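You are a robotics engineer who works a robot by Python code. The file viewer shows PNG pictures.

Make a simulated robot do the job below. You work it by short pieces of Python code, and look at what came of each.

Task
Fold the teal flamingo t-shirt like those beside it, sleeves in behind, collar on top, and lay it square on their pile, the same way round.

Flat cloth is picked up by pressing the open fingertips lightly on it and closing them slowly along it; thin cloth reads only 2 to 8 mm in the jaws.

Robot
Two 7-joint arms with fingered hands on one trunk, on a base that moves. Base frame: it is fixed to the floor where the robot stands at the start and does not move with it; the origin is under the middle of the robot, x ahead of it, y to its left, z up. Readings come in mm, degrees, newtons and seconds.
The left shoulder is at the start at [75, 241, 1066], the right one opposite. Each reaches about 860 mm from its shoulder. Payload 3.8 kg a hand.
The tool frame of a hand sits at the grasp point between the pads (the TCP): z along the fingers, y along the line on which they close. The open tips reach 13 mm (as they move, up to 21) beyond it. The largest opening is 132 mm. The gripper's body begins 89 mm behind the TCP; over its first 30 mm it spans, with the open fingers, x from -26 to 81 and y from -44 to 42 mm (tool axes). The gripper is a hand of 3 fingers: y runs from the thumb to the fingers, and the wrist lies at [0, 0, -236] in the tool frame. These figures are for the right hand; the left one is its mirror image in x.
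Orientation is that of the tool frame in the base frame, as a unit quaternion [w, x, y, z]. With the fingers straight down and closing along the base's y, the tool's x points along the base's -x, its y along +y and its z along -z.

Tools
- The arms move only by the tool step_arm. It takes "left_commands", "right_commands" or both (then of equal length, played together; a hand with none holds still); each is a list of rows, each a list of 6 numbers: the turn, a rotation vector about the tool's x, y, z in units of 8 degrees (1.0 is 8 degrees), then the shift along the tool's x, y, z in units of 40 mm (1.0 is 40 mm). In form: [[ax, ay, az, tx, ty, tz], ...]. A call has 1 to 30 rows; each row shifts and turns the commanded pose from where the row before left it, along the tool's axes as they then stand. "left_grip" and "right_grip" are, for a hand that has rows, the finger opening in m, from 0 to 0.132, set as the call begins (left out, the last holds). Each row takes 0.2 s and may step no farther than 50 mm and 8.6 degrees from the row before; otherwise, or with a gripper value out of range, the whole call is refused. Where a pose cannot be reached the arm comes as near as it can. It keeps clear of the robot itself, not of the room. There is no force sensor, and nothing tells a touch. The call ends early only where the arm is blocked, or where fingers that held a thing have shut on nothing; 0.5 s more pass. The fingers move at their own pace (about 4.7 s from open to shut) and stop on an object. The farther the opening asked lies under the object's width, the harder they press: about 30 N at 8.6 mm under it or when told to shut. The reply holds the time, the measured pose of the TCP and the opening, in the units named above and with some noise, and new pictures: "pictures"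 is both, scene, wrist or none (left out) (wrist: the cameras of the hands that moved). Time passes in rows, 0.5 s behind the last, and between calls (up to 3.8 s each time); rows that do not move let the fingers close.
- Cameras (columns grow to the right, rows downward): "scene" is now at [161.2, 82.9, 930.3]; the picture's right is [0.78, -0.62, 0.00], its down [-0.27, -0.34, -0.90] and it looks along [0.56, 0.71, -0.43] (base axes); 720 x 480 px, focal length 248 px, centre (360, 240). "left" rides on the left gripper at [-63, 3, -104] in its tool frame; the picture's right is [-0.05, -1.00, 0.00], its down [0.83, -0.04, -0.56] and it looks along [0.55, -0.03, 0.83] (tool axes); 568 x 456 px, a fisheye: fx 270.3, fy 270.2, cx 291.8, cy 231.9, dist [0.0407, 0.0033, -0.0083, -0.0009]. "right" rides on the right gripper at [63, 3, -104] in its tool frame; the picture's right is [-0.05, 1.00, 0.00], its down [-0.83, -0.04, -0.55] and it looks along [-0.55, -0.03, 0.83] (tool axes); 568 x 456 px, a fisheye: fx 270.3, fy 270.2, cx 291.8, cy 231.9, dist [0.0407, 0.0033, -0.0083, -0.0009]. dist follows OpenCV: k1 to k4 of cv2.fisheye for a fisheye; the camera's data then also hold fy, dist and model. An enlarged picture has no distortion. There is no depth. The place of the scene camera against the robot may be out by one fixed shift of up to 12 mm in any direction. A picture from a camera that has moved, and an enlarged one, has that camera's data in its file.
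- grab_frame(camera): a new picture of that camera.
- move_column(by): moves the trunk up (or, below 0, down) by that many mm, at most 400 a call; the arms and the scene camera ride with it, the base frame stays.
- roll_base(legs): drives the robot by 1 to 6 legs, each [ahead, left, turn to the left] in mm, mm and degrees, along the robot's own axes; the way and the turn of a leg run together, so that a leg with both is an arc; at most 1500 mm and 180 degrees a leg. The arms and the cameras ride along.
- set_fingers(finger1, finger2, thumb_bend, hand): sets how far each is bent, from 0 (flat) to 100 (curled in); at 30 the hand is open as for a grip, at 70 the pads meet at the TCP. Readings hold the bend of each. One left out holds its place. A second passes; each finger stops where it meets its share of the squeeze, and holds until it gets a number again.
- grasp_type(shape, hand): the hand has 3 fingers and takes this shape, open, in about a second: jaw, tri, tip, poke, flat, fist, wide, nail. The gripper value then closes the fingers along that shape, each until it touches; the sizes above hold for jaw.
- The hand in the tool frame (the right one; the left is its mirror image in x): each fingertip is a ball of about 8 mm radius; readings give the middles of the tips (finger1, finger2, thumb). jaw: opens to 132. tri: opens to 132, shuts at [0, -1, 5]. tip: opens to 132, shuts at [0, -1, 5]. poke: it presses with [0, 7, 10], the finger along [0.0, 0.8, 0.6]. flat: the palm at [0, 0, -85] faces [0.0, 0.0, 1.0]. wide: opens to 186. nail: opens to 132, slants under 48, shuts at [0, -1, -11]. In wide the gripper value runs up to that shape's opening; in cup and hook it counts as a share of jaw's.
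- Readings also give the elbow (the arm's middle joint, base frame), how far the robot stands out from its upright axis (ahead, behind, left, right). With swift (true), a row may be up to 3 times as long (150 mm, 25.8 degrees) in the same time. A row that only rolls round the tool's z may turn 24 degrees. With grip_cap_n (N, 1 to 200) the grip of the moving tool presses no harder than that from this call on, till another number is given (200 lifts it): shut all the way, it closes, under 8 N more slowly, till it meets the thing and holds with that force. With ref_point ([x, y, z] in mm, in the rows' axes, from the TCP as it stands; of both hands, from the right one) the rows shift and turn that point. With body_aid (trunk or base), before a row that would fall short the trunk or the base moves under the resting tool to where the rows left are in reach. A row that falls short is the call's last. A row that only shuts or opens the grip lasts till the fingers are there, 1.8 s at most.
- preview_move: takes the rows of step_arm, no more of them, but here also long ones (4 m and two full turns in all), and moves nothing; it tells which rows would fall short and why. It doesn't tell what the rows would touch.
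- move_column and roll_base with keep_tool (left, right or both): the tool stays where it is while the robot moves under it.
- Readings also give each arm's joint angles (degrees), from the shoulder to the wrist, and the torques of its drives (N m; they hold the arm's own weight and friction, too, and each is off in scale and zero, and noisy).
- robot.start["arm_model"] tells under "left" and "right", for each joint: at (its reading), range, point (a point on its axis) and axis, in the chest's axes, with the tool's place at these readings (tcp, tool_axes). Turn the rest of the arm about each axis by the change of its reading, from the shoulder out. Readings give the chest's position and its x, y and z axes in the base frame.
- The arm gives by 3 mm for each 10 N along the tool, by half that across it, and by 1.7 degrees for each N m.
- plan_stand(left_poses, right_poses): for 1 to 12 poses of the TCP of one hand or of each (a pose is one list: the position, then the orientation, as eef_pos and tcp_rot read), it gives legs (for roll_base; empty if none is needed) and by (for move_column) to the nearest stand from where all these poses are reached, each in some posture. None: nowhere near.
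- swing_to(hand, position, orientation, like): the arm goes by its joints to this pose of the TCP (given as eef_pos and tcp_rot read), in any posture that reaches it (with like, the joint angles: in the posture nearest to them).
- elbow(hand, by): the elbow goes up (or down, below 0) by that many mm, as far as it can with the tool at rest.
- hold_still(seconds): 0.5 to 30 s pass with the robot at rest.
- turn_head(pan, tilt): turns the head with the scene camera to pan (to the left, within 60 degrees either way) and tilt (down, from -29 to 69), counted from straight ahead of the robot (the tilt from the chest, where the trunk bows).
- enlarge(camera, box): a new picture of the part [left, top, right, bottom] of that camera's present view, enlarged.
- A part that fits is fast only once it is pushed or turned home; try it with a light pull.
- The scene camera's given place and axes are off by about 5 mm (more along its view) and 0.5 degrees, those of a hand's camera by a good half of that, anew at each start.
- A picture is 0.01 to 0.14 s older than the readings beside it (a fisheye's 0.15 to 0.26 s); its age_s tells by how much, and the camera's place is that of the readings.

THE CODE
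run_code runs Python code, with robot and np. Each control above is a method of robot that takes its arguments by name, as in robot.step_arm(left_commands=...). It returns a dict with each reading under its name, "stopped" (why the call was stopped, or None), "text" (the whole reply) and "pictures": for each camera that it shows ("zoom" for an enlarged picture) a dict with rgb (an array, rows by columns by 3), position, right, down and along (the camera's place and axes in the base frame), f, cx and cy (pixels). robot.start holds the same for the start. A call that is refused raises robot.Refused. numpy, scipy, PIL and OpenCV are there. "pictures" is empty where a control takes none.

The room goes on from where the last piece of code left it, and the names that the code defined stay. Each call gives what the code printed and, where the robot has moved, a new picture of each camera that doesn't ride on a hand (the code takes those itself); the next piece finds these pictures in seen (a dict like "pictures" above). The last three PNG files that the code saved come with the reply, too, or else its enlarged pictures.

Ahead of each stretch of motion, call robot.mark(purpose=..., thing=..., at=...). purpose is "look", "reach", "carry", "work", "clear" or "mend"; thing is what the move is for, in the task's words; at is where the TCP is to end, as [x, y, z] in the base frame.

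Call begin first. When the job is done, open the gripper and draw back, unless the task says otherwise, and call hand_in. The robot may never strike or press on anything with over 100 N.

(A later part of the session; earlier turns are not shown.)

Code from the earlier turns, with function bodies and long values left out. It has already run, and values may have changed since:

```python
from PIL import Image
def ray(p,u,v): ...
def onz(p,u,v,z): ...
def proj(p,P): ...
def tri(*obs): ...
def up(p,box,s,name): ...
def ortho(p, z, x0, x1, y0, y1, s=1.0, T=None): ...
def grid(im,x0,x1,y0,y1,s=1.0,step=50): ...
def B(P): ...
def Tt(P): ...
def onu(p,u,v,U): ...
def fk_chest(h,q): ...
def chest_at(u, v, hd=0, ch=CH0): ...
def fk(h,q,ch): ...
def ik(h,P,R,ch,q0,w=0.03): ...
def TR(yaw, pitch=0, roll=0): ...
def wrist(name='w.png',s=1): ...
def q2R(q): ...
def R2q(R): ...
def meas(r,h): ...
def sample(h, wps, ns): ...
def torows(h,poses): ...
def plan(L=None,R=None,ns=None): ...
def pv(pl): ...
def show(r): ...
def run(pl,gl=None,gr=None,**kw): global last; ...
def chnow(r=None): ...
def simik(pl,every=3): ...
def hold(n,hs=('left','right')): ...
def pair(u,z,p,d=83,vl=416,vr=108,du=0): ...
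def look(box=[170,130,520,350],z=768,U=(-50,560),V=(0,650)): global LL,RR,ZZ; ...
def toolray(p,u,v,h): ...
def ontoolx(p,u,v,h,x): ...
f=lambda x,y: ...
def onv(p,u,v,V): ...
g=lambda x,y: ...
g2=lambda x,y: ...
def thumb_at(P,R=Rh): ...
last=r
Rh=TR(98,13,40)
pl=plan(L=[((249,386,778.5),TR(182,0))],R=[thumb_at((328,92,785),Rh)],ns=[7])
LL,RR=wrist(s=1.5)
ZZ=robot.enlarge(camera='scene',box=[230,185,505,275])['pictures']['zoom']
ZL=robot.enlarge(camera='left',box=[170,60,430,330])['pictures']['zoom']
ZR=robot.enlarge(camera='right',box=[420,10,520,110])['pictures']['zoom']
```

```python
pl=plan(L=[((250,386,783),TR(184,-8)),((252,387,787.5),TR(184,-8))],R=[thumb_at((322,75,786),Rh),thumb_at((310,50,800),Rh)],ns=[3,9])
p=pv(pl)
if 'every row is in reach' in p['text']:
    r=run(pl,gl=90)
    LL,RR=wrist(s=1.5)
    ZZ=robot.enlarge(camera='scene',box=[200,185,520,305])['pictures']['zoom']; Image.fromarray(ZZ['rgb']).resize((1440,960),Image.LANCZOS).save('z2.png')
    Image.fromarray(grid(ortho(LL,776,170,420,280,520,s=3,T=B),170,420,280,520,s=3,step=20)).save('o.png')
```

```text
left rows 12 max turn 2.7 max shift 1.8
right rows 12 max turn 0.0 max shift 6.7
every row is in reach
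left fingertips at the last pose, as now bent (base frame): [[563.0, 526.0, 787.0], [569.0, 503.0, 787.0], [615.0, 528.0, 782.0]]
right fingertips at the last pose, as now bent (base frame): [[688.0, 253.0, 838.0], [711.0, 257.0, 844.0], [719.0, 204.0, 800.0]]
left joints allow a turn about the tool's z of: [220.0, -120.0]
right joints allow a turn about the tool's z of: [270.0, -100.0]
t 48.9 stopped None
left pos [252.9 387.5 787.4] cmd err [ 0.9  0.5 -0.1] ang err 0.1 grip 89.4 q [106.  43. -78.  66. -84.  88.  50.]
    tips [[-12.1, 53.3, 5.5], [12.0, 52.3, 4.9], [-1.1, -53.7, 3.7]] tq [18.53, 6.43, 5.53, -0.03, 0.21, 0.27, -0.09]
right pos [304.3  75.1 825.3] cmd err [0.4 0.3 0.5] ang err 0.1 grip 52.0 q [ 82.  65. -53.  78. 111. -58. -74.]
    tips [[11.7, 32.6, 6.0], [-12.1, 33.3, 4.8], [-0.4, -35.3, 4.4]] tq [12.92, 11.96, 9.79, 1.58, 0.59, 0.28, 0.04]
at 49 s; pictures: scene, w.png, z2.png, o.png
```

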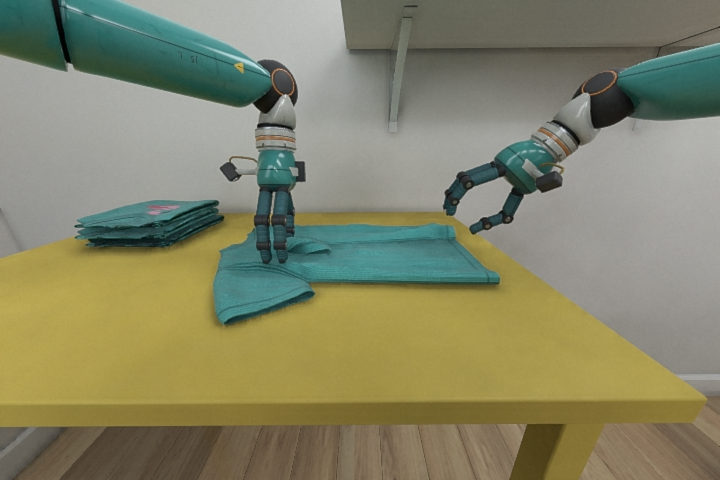

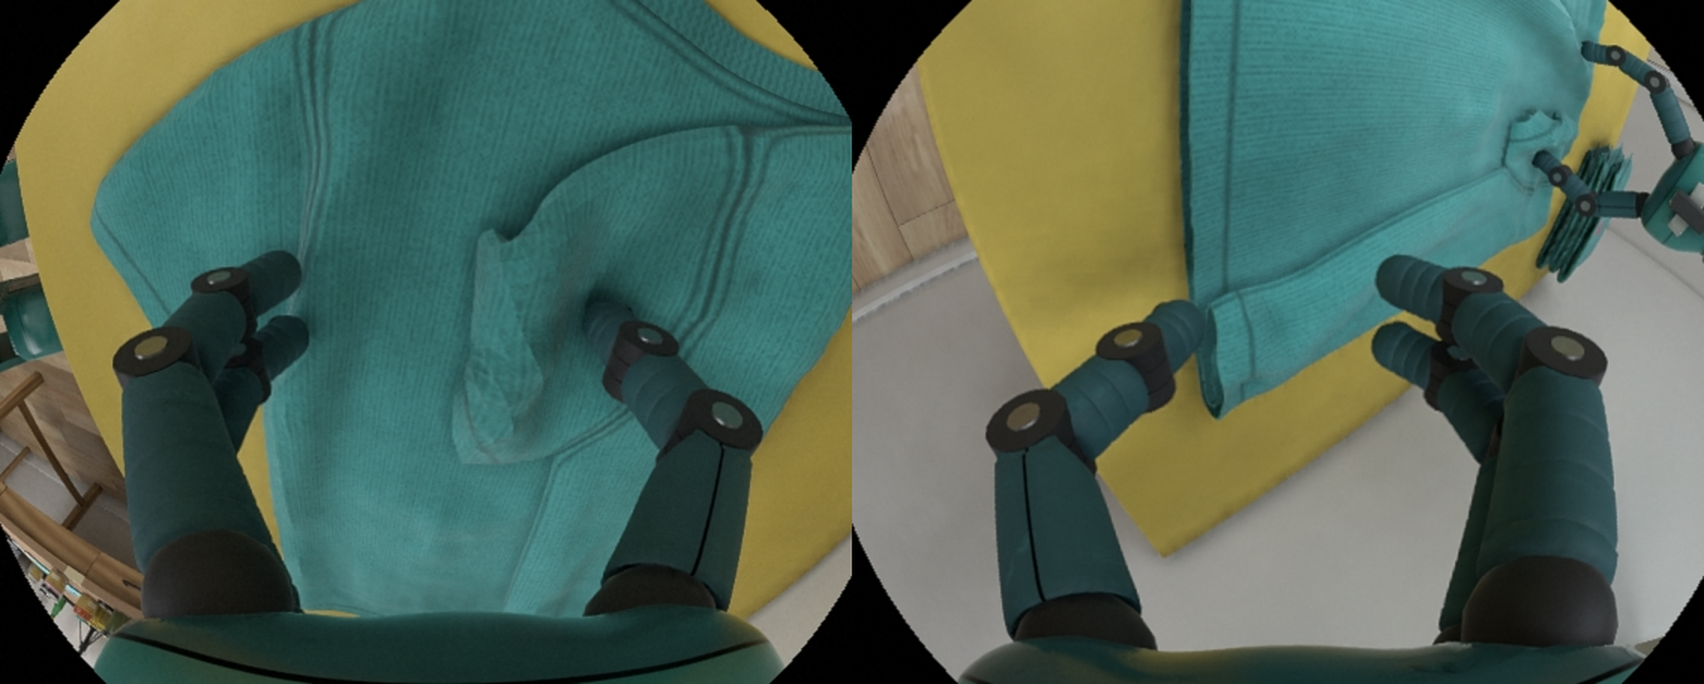

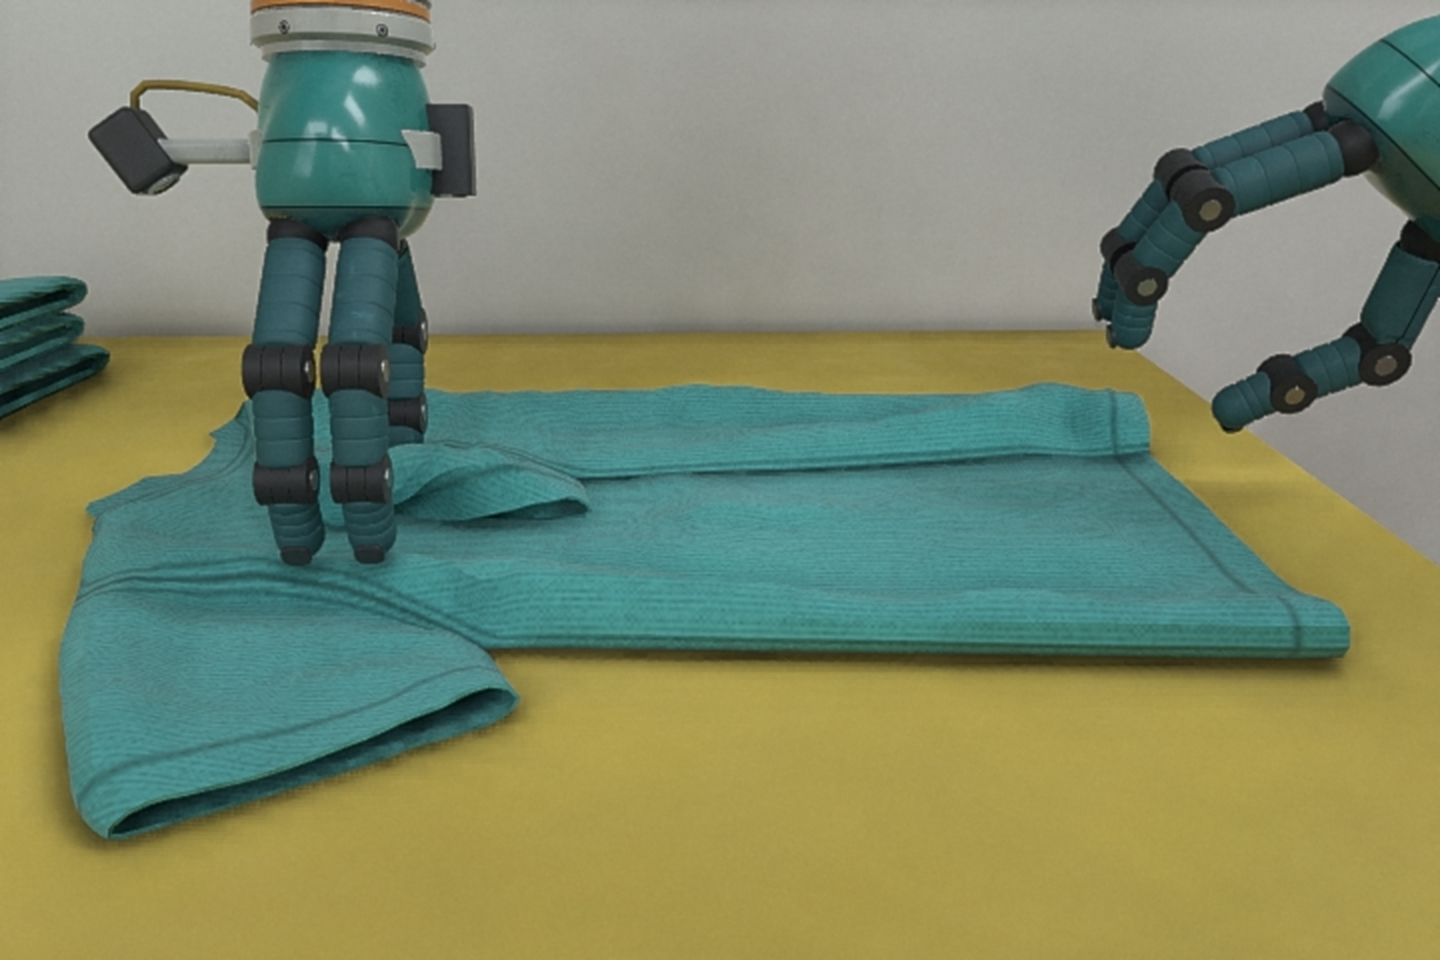

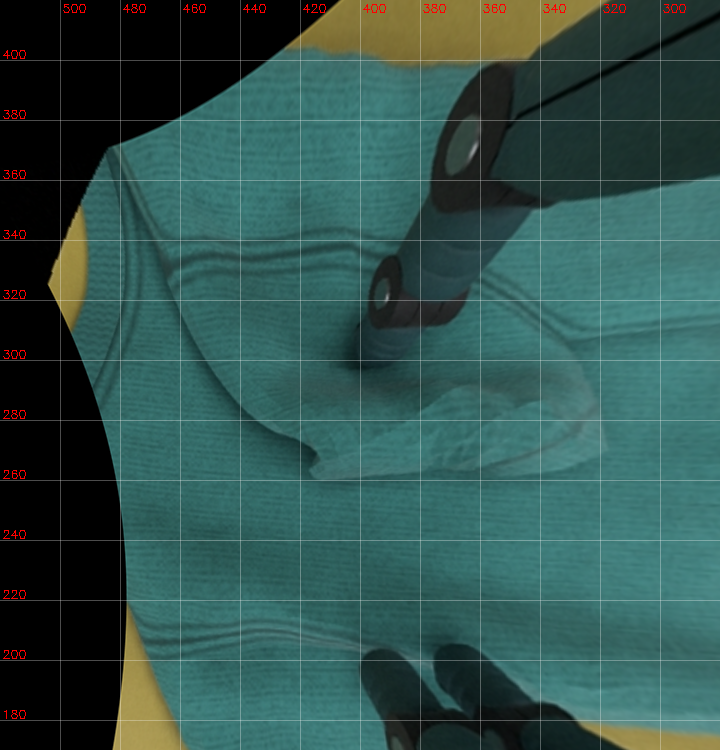

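```python
Image.fromarray(np.hstack([grid(ortho(p_,771,40,450,30,560,s=1.6,T=B),40,450,30,560,s=1.6,step=25) for p_ in (LL,RR)])).save('o2.png')
Image.fromarray(grid(ortho(ZZ,768,40,450,30,560,s=1.6,T=B),40,450,30,560,s=1.6,step=25)).save('o.png')
ZL=robot.enlarge(camera='left',box=[260,100,460,330])['pictures']['zoom']; Image.fromarray(ZL['rgb']).resize((900,900),Image.LANCZOS).save('z.png')
```

```text
at 49 s; pictures: o2.png, o.png, z.png
```

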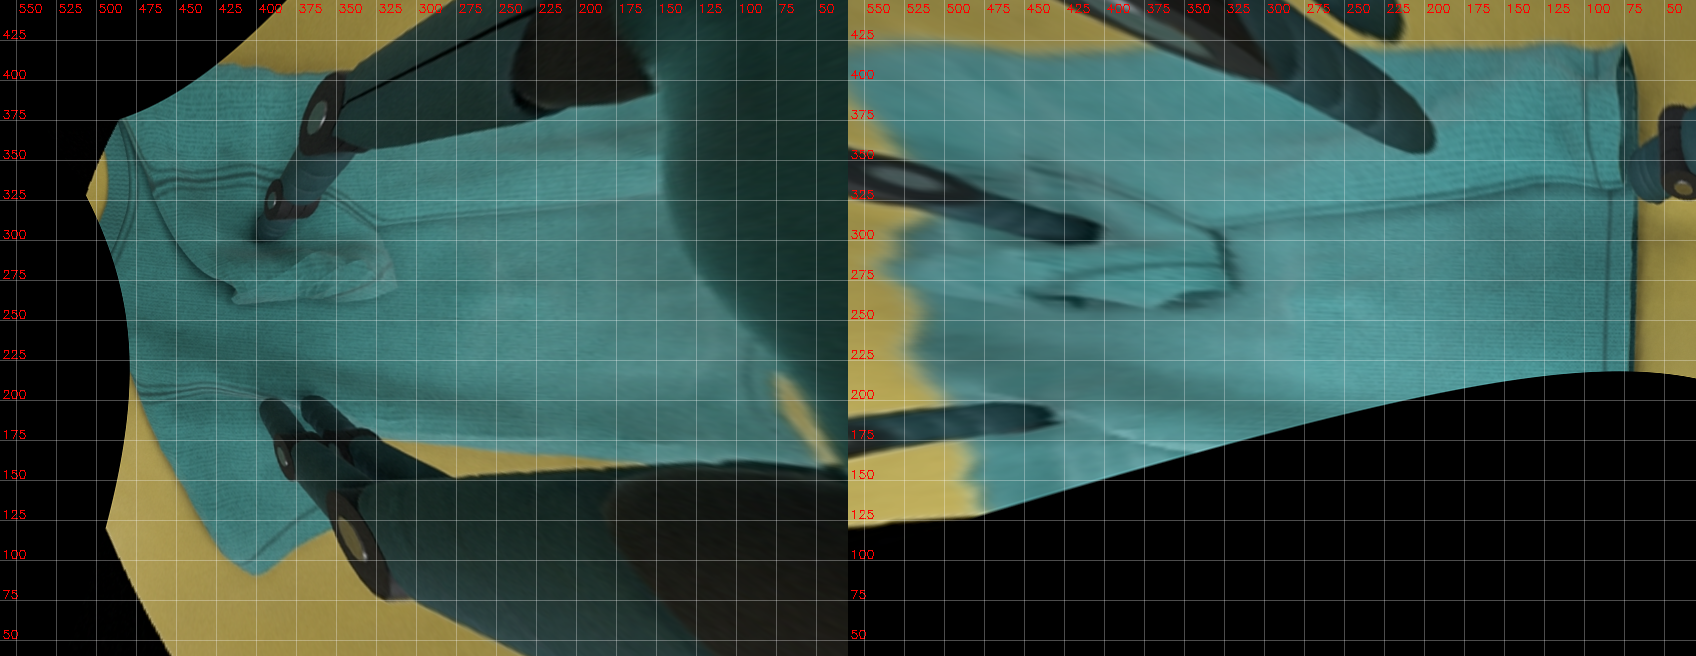

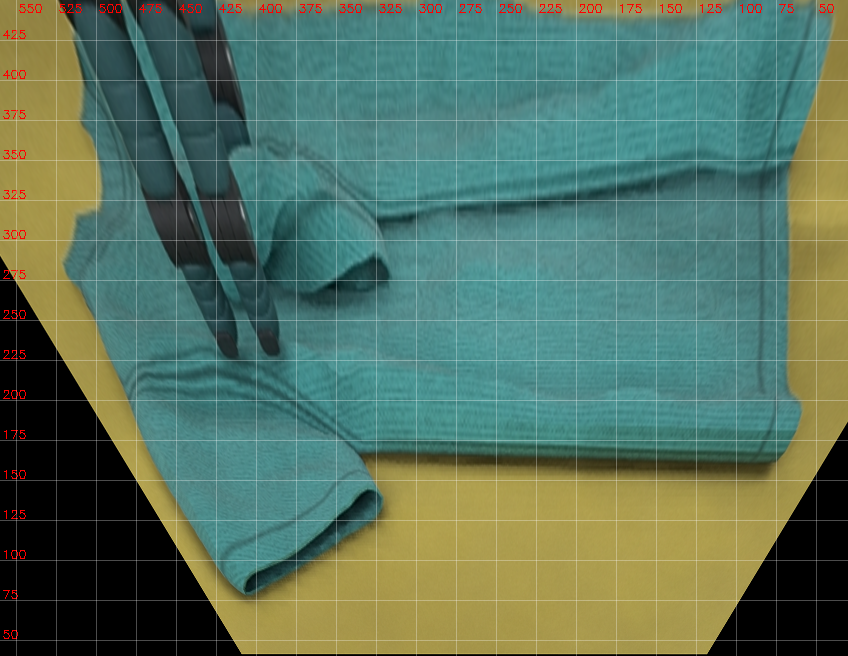

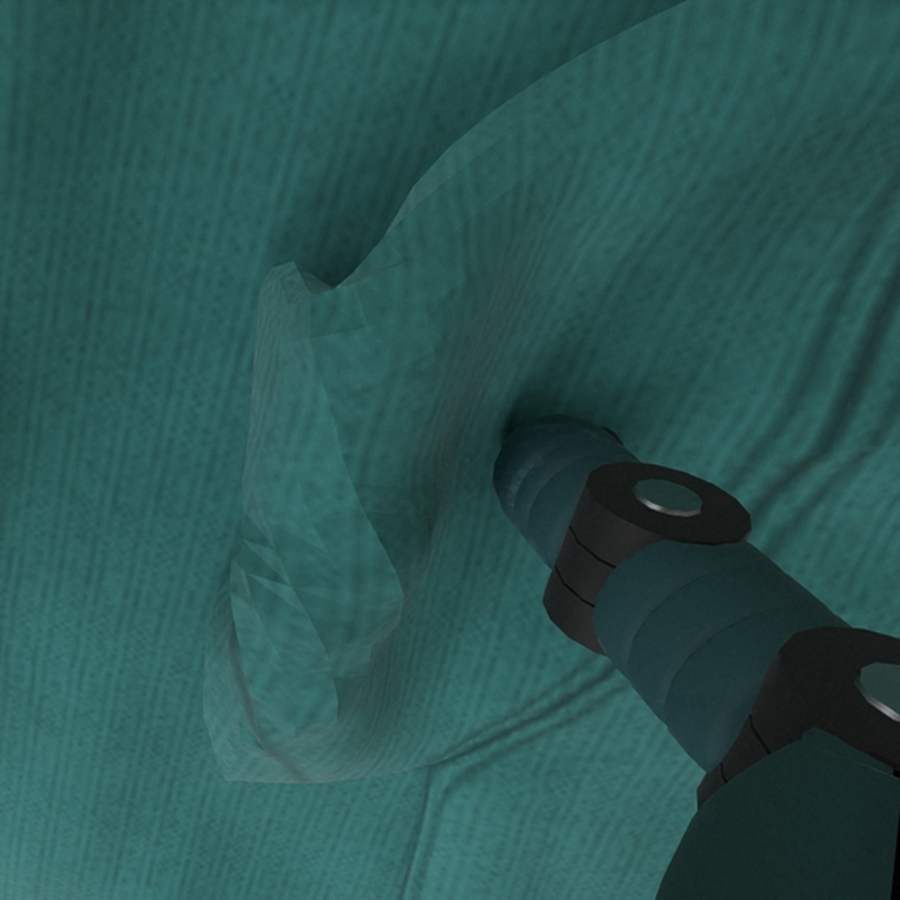

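```python
robot.mark(purpose='reach',thing='teal flamingo t-shirt (near sleeve and hem corner)',at=B([124,400,776]).tolist())
pl=plan(L=[((245,388,815),TR(184,-6)),((175,396,835),TR(186,0)),((124,400,812),TR(188,0))],
        R=[((285,72,840),TR(115,10,32)),((225,85,845),TR(152,4,14)),((176,98,815),TR(180,0))],ns=[3,6,6])
p=pv(pl)
if 'every row is in reach' in p['text']:
    r=run(pl,gl=34,gr=30)
    LL,RR=wrist(s=1.5)
    ZZ=robot.enlarge(camera='scene',box=[190,185,530,345])['pictures']['zoom']; Image.fromarray(ZZ['rgb']).resize((1440,960),Image.LANCZOS).save('z2.png')
    Image.fromarray(np.hstack([grid(ortho(LL,770,50,430,280,540,s=2.4,T=B),50,430,280,540,s=2.4,step=20),grid(ortho(RR,772,50,430,30,290,s=2.4,T=B),50,430,30,290,s=2.4,step=20)])).save('o.png')
```

```text
left rows 15 max turn 1.1 max shift 14.8
right rows 15 max turn 7.2 max shift 11.3
every row is in reach
left fingertips at the last pose, as now bent (base frame): [[412.0, 501.0, 807.0], [421.0, 479.0, 807.0], [516.0, 527.0, 808.0]]
right fingertips at the last pose, as now bent (base frame): [[549.0, 205.0, 810.0], [544.0, 229.0, 810.0], [613.0, 231.0, 811.0]]
left joints allow a turn about the tool's z of: [250.0, -90.0]
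right joints allow a turn about the tool's z of: [290.0, -50.0]
t 52.3 stopped None
left pos [124.2 400.1 812.3] cmd err [0.2 0.1 0.3] ang err 0.4 grip 34.0 q [105.  62. -78. 114. -91.  82.  83.]
    tips [[-12.1, 25.2, 4.4], [11.5, 25.3, 5.3], [0.3, -26.0, 3.9]] tq [14.25, 5.81, 6.23, -0.2, 0.24, 0.24, -0.15]
right pos [175.8  98.7 815.3] cmd err [-0.2  0.7  0.3] ang err 0.2 grip 29.9 q [  99.   61.  -69.  102.   87.  -88. -117.]
    tips [[12.2, 23.6, 4.6], [-12.2, 23.2, 5.6], [0.2, -23.8, 3.8]] tq [12.61, 7.0, 9.23, 0.35, -0.03, 0.01, 0.04]
at 52 s; pictures: scene, w.png, z2.png, o.png
```

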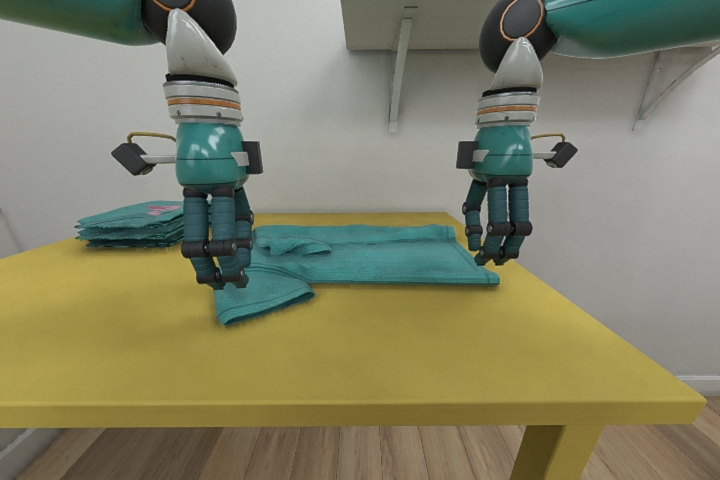

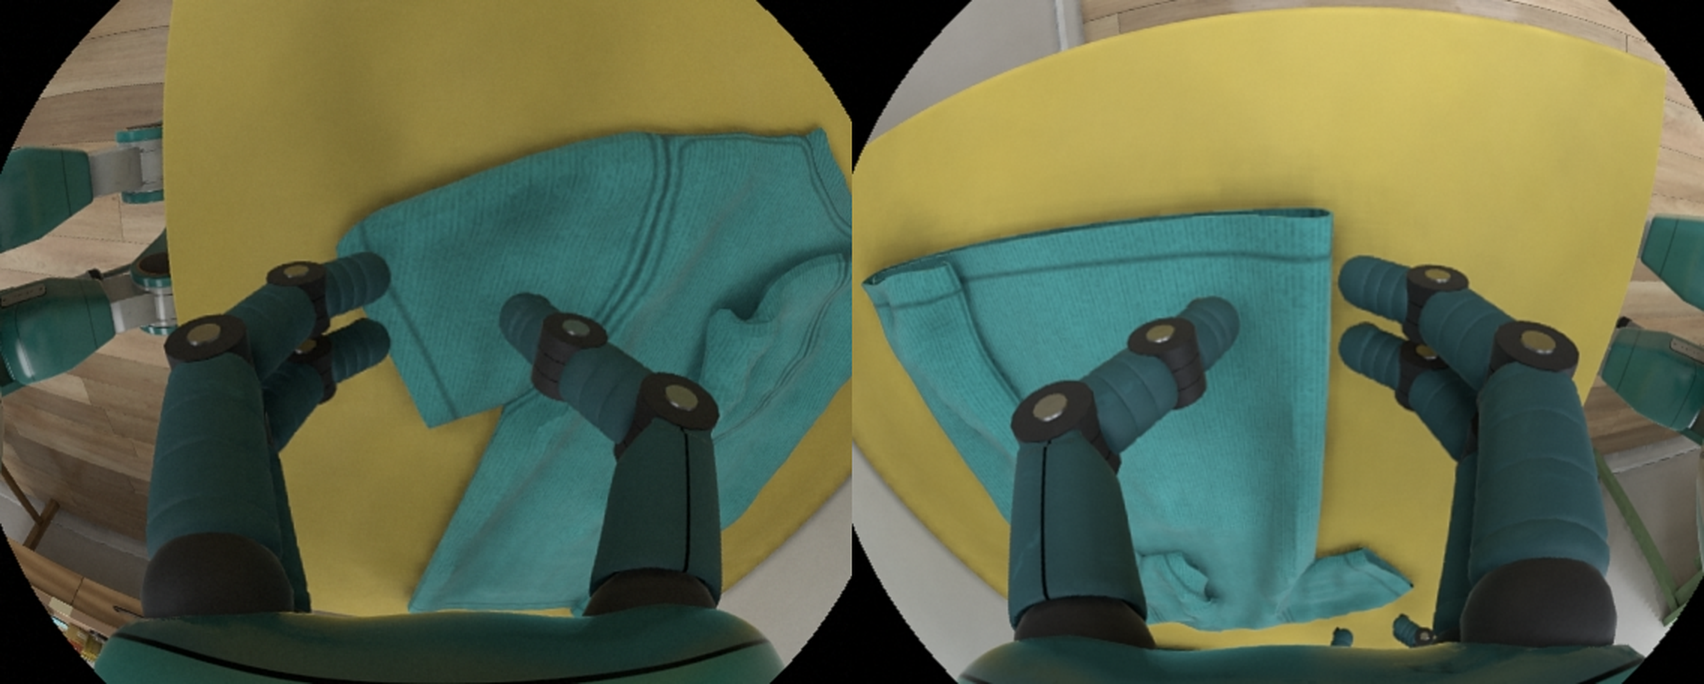

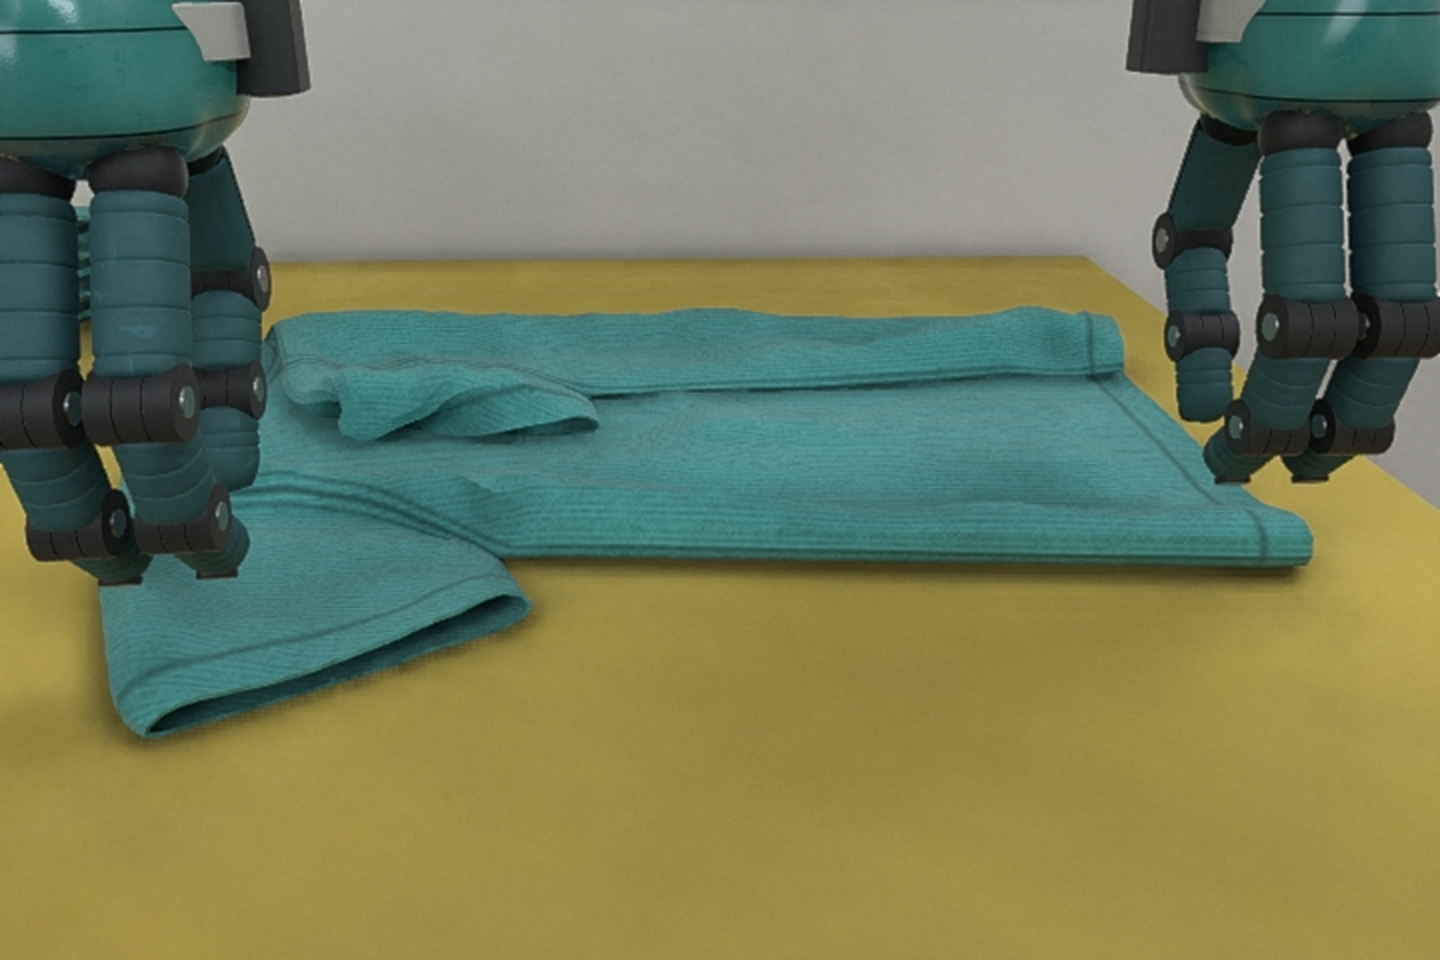

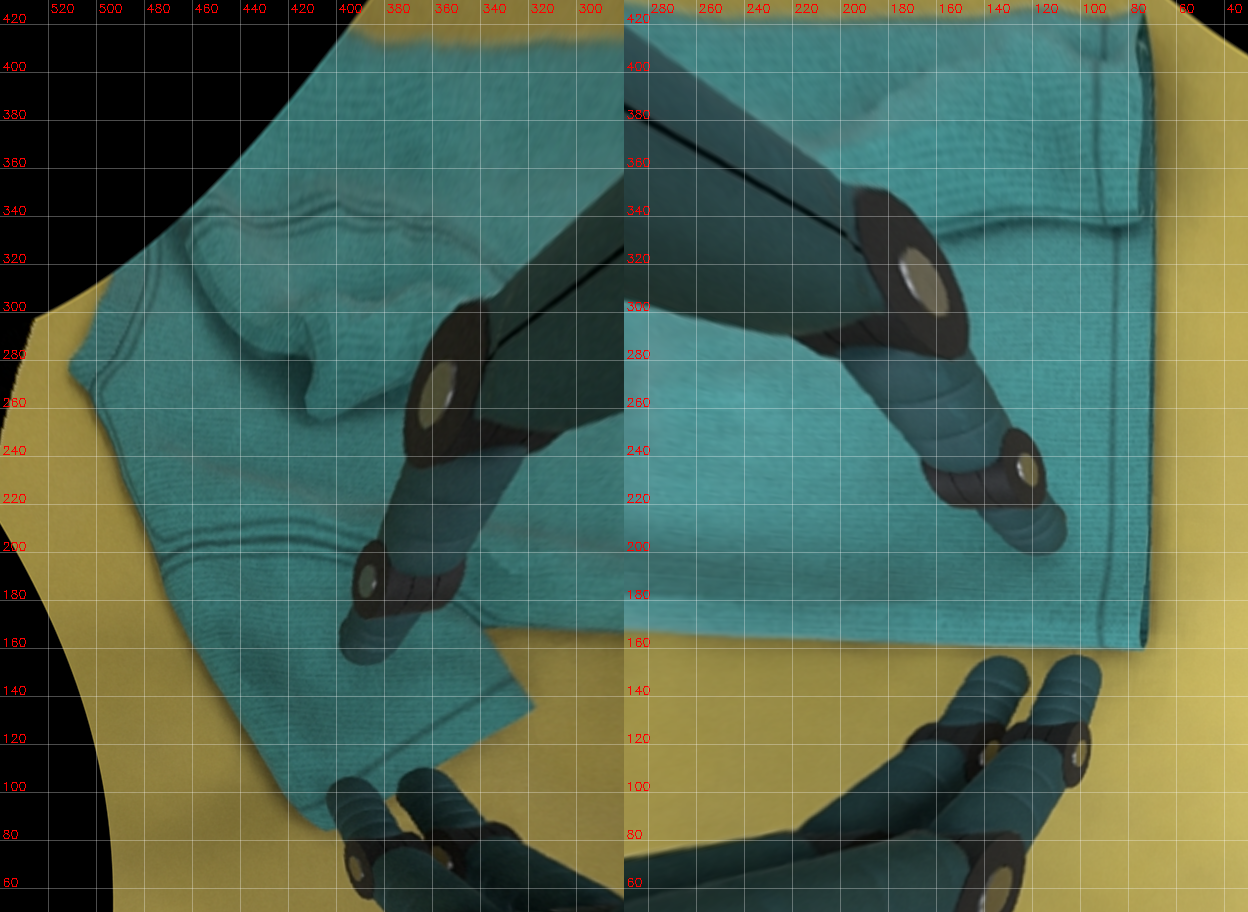

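```python
pl=plan(L=[((116,406,790),TR(184,0)),((116,406,773.5),TR(184,0))],R=[((174,96,794),TR(179,0)),((174,96,776.5),TR(179,0))],ns=[3,4])
r=run(pl)
L_,R_=wrist('w0.png',s=1.5)
r=run(hold(3),gl=0,gr=0)
LL,RR=wrist(s=1.5)
ZZ=robot.enlarge(camera='scene',box=[190,185,530,345])['pictures']['zoom']; Image.fromarray(ZZ['rgb']).resize((1440,960),Image.LANCZOS).save('z2.png')
```

```text
left rows 7 max turn 1.3 max shift 9.6
right rows 7 max turn 0.3 max shift 8.0
left joints allow a turn about the tool's z of: [250.0, -90.0]
right joints allow a turn about the tool's z of: [290.0, -50.0]
t 54.1 stopped None
left pos [116.1 405.7 776.1] cmd err [ 0.1 -0.3  2.6] ang err 0.3 grip 34.0 q [101.  62. -79. 115. -96.  79.  80.]
    tips [[-12.1, 25.2, 4.4], [12.0, 24.3, 4.9], [0.3, -26.0, 3.9]] tq [12.06, 6.09, 4.68, 0.48, 0.12, -0.07, -0.11]
right pos [174.8  96.9 779.3] cmd err [0.8 0.9 2.8] ang err 0.6 grip 30.6 q [  95.   60.  -70.  102.   83.  -84. -116.]
    tips [[12.2, 23.6, 4.6], [-12.2, 23.2, 5.6], [-0.5, -22.7, 3.9]] tq [9.94, 7.1, 6.3, 0.75, 0.16, -0.04, 0.03]
left joints allow a turn about the tool's z of: [250.0, -90.0]
right joints allow a turn about the tool's z of: [290.0, -50.0]
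t 56.8 stopped None
left pos [117.4 405.2 776.3] cmd err [ 1.4 -0.8  2.8] ang err 0.6 grip 0.0 q [101.  62. -79. 115. -96.  79.  80.]
    tips [[-11.9, 2.8, 5.6], [12.5, 4.2, 4.8], [-0.1, -8.1, 3.5]] tq [11.21, 5.73, 3.92, 0.62, 0.37, 0.3, -0.09]
right pos [174.8  97.2 778.9] cmd err [0.8 1.2 2.4] ang err 0.5 grip 0.0 q [  95.   60.  -70.  102.   83.  -84. -116.]
    tips [[11.9, 3.4, 4.5], [-11.6, 1.3, 5.5], [0.7, -8.6, 2.4]] tq [10.63, 6.76, 7.05, 0.2, 0.3, -0.26, -0.01]
at 57 s; pictures: scene, w0.png, w.png, z2.png
```

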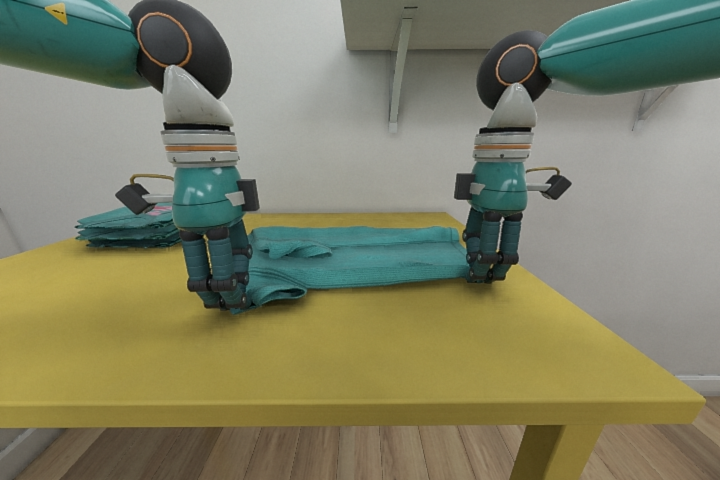

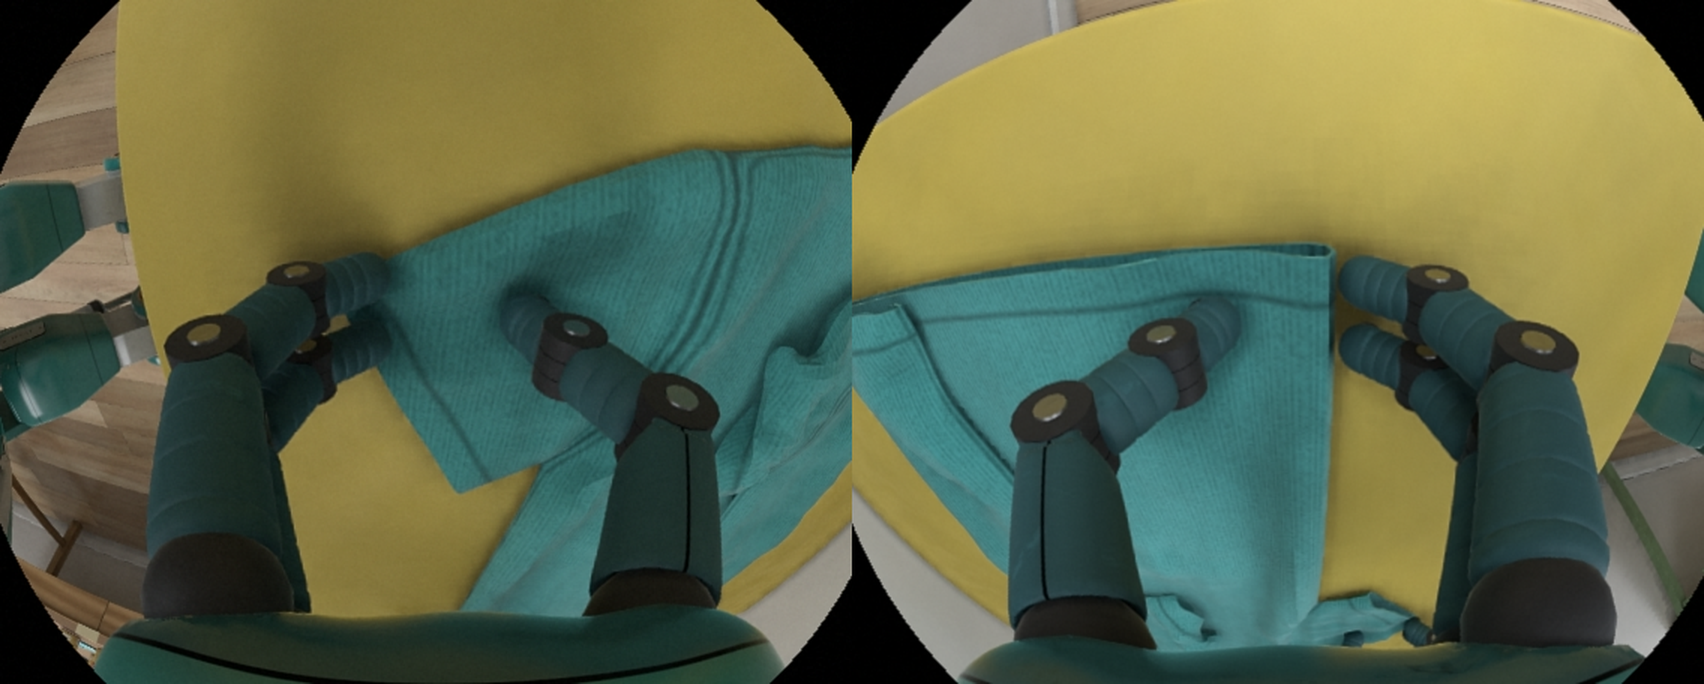

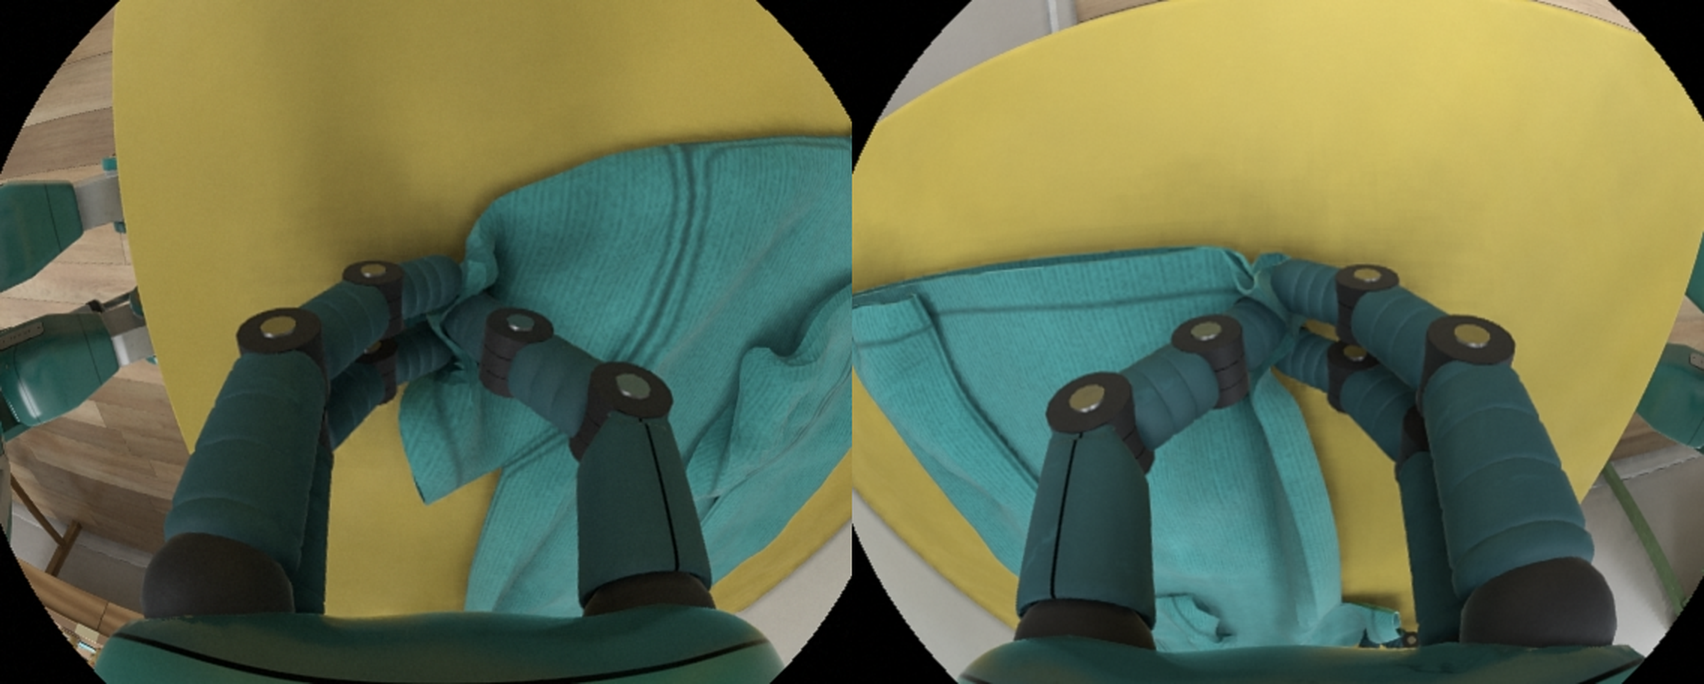

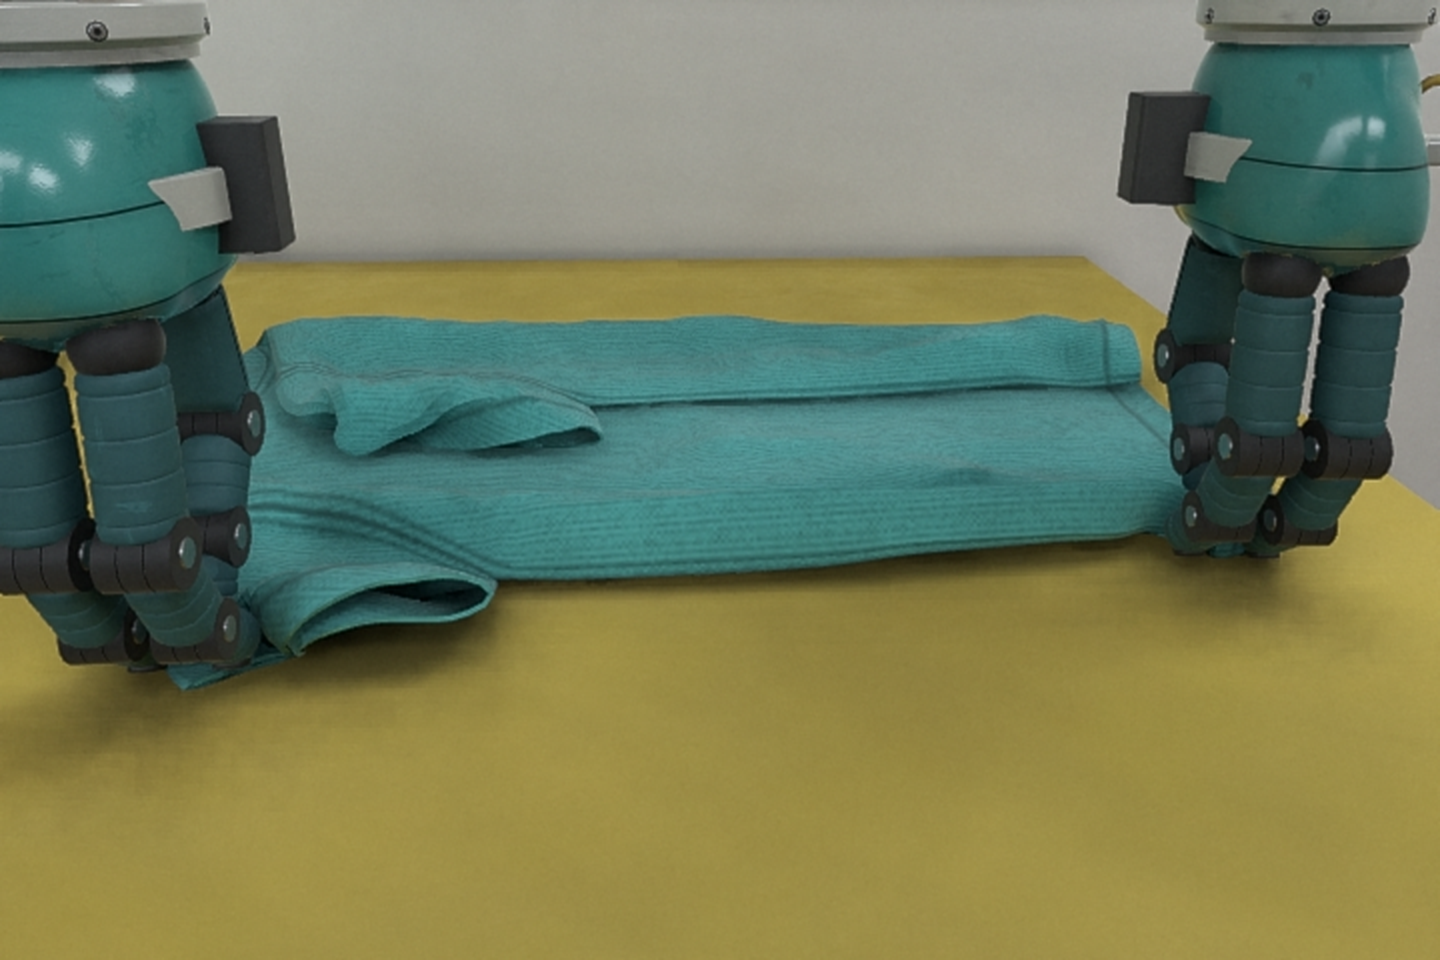

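```python
robot.mark(purpose='work',thing='teal flamingo t-shirt (fold the near side and sleeve in)',at=B([303,408,812]).tolist())
pl=plan(L=[((135,406,822),TR(184,0)),((182,406,860),TR(182,-4)),((235,407,868),TR(180,-8)),((280,408,846),TR(178,-10)),((303,408,815),TR(176,-10))],
        R=[((184,97,802),TR(179,0)),((208,97,822),TR(179,-4)),((236,97,825),TR(180,-8)),((257,97,813),TR(180,-12)),((267,97,799),TR(180,-14))],ns=[3,3,3,3,3])
p=pv(pl)
def look2(U=(150,450),V=(30,560),z=775,box=[190,185,530,345],s=1.6):
    global LL,RR,ZZ
    LL,RR=wrist(s=1.5)
    ZZ=robot.enlarge(camera='scene',box=box)['pictures']['zoom']; Image.fromarray(ZZ['rgb']).resize((1440,960),Image.LANCZOS).save('z2.png')
    Image.fromarray(np.hstack([grid(ortho(p_,z,*U,*V,s=s,T=B),*U,*V,s=s,step=25) for p_ in (LL,RR)])).save('o.png')
if 'every row is in reach' in p['text']:
    r=run(pl); look2()
```

```text
left rows 15 max turn 1.5 max shift 22.1
right rows 15 max turn 1.4 max shift 11.5
every row is in reach
left fingertips at the last pose, as now bent (base frame): [[634.0, 564.0, 811.0], [636.0, 540.0, 811.0], [646.0, 554.0, 810.0]]
right fingertips at the last pose, as now bent (base frame): [[667.0, 229.0, 796.0], [663.0, 253.0, 794.0], [676.0, 243.0, 794.0]]
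left joints allow a turn about the tool's z of: [190.0, -150.0]
right joints allow a turn about the tool's z of: [320.0, -20.0]
t 60.5 stopped None
left pos [303.1 408.3 815.1] cmd err [0.1 0.3 0.1] ang err 0.4 grip 0.0 q [111.  34. -78.  40. -83.  94.  25.]
    tips [[-11.9, 2.8, 5.6], [12.5, 4.2, 4.8], [-0.1, -8.1, 3.5]] tq [19.61, 7.74, 4.02, 0.01, 0.1, 0.22, -0.06]
right pos [266.8  97.6 799.1] cmd err [-0.2  0.6  0.1] ang err 0.4 grip 0.0 q [ 104.   41.  -71.   53.   93.  -98. -145.]
    tips [[11.9, 3.4, 4.5], [-11.6, 1.3, 5.5], [0.7, -8.6, 2.4]] tq [16.21, 8.48, 6.77, 0.38, -0.04, -0.12, 0.02]
at 60 s; pictures: scene, w.png, z2.png, o.png
```

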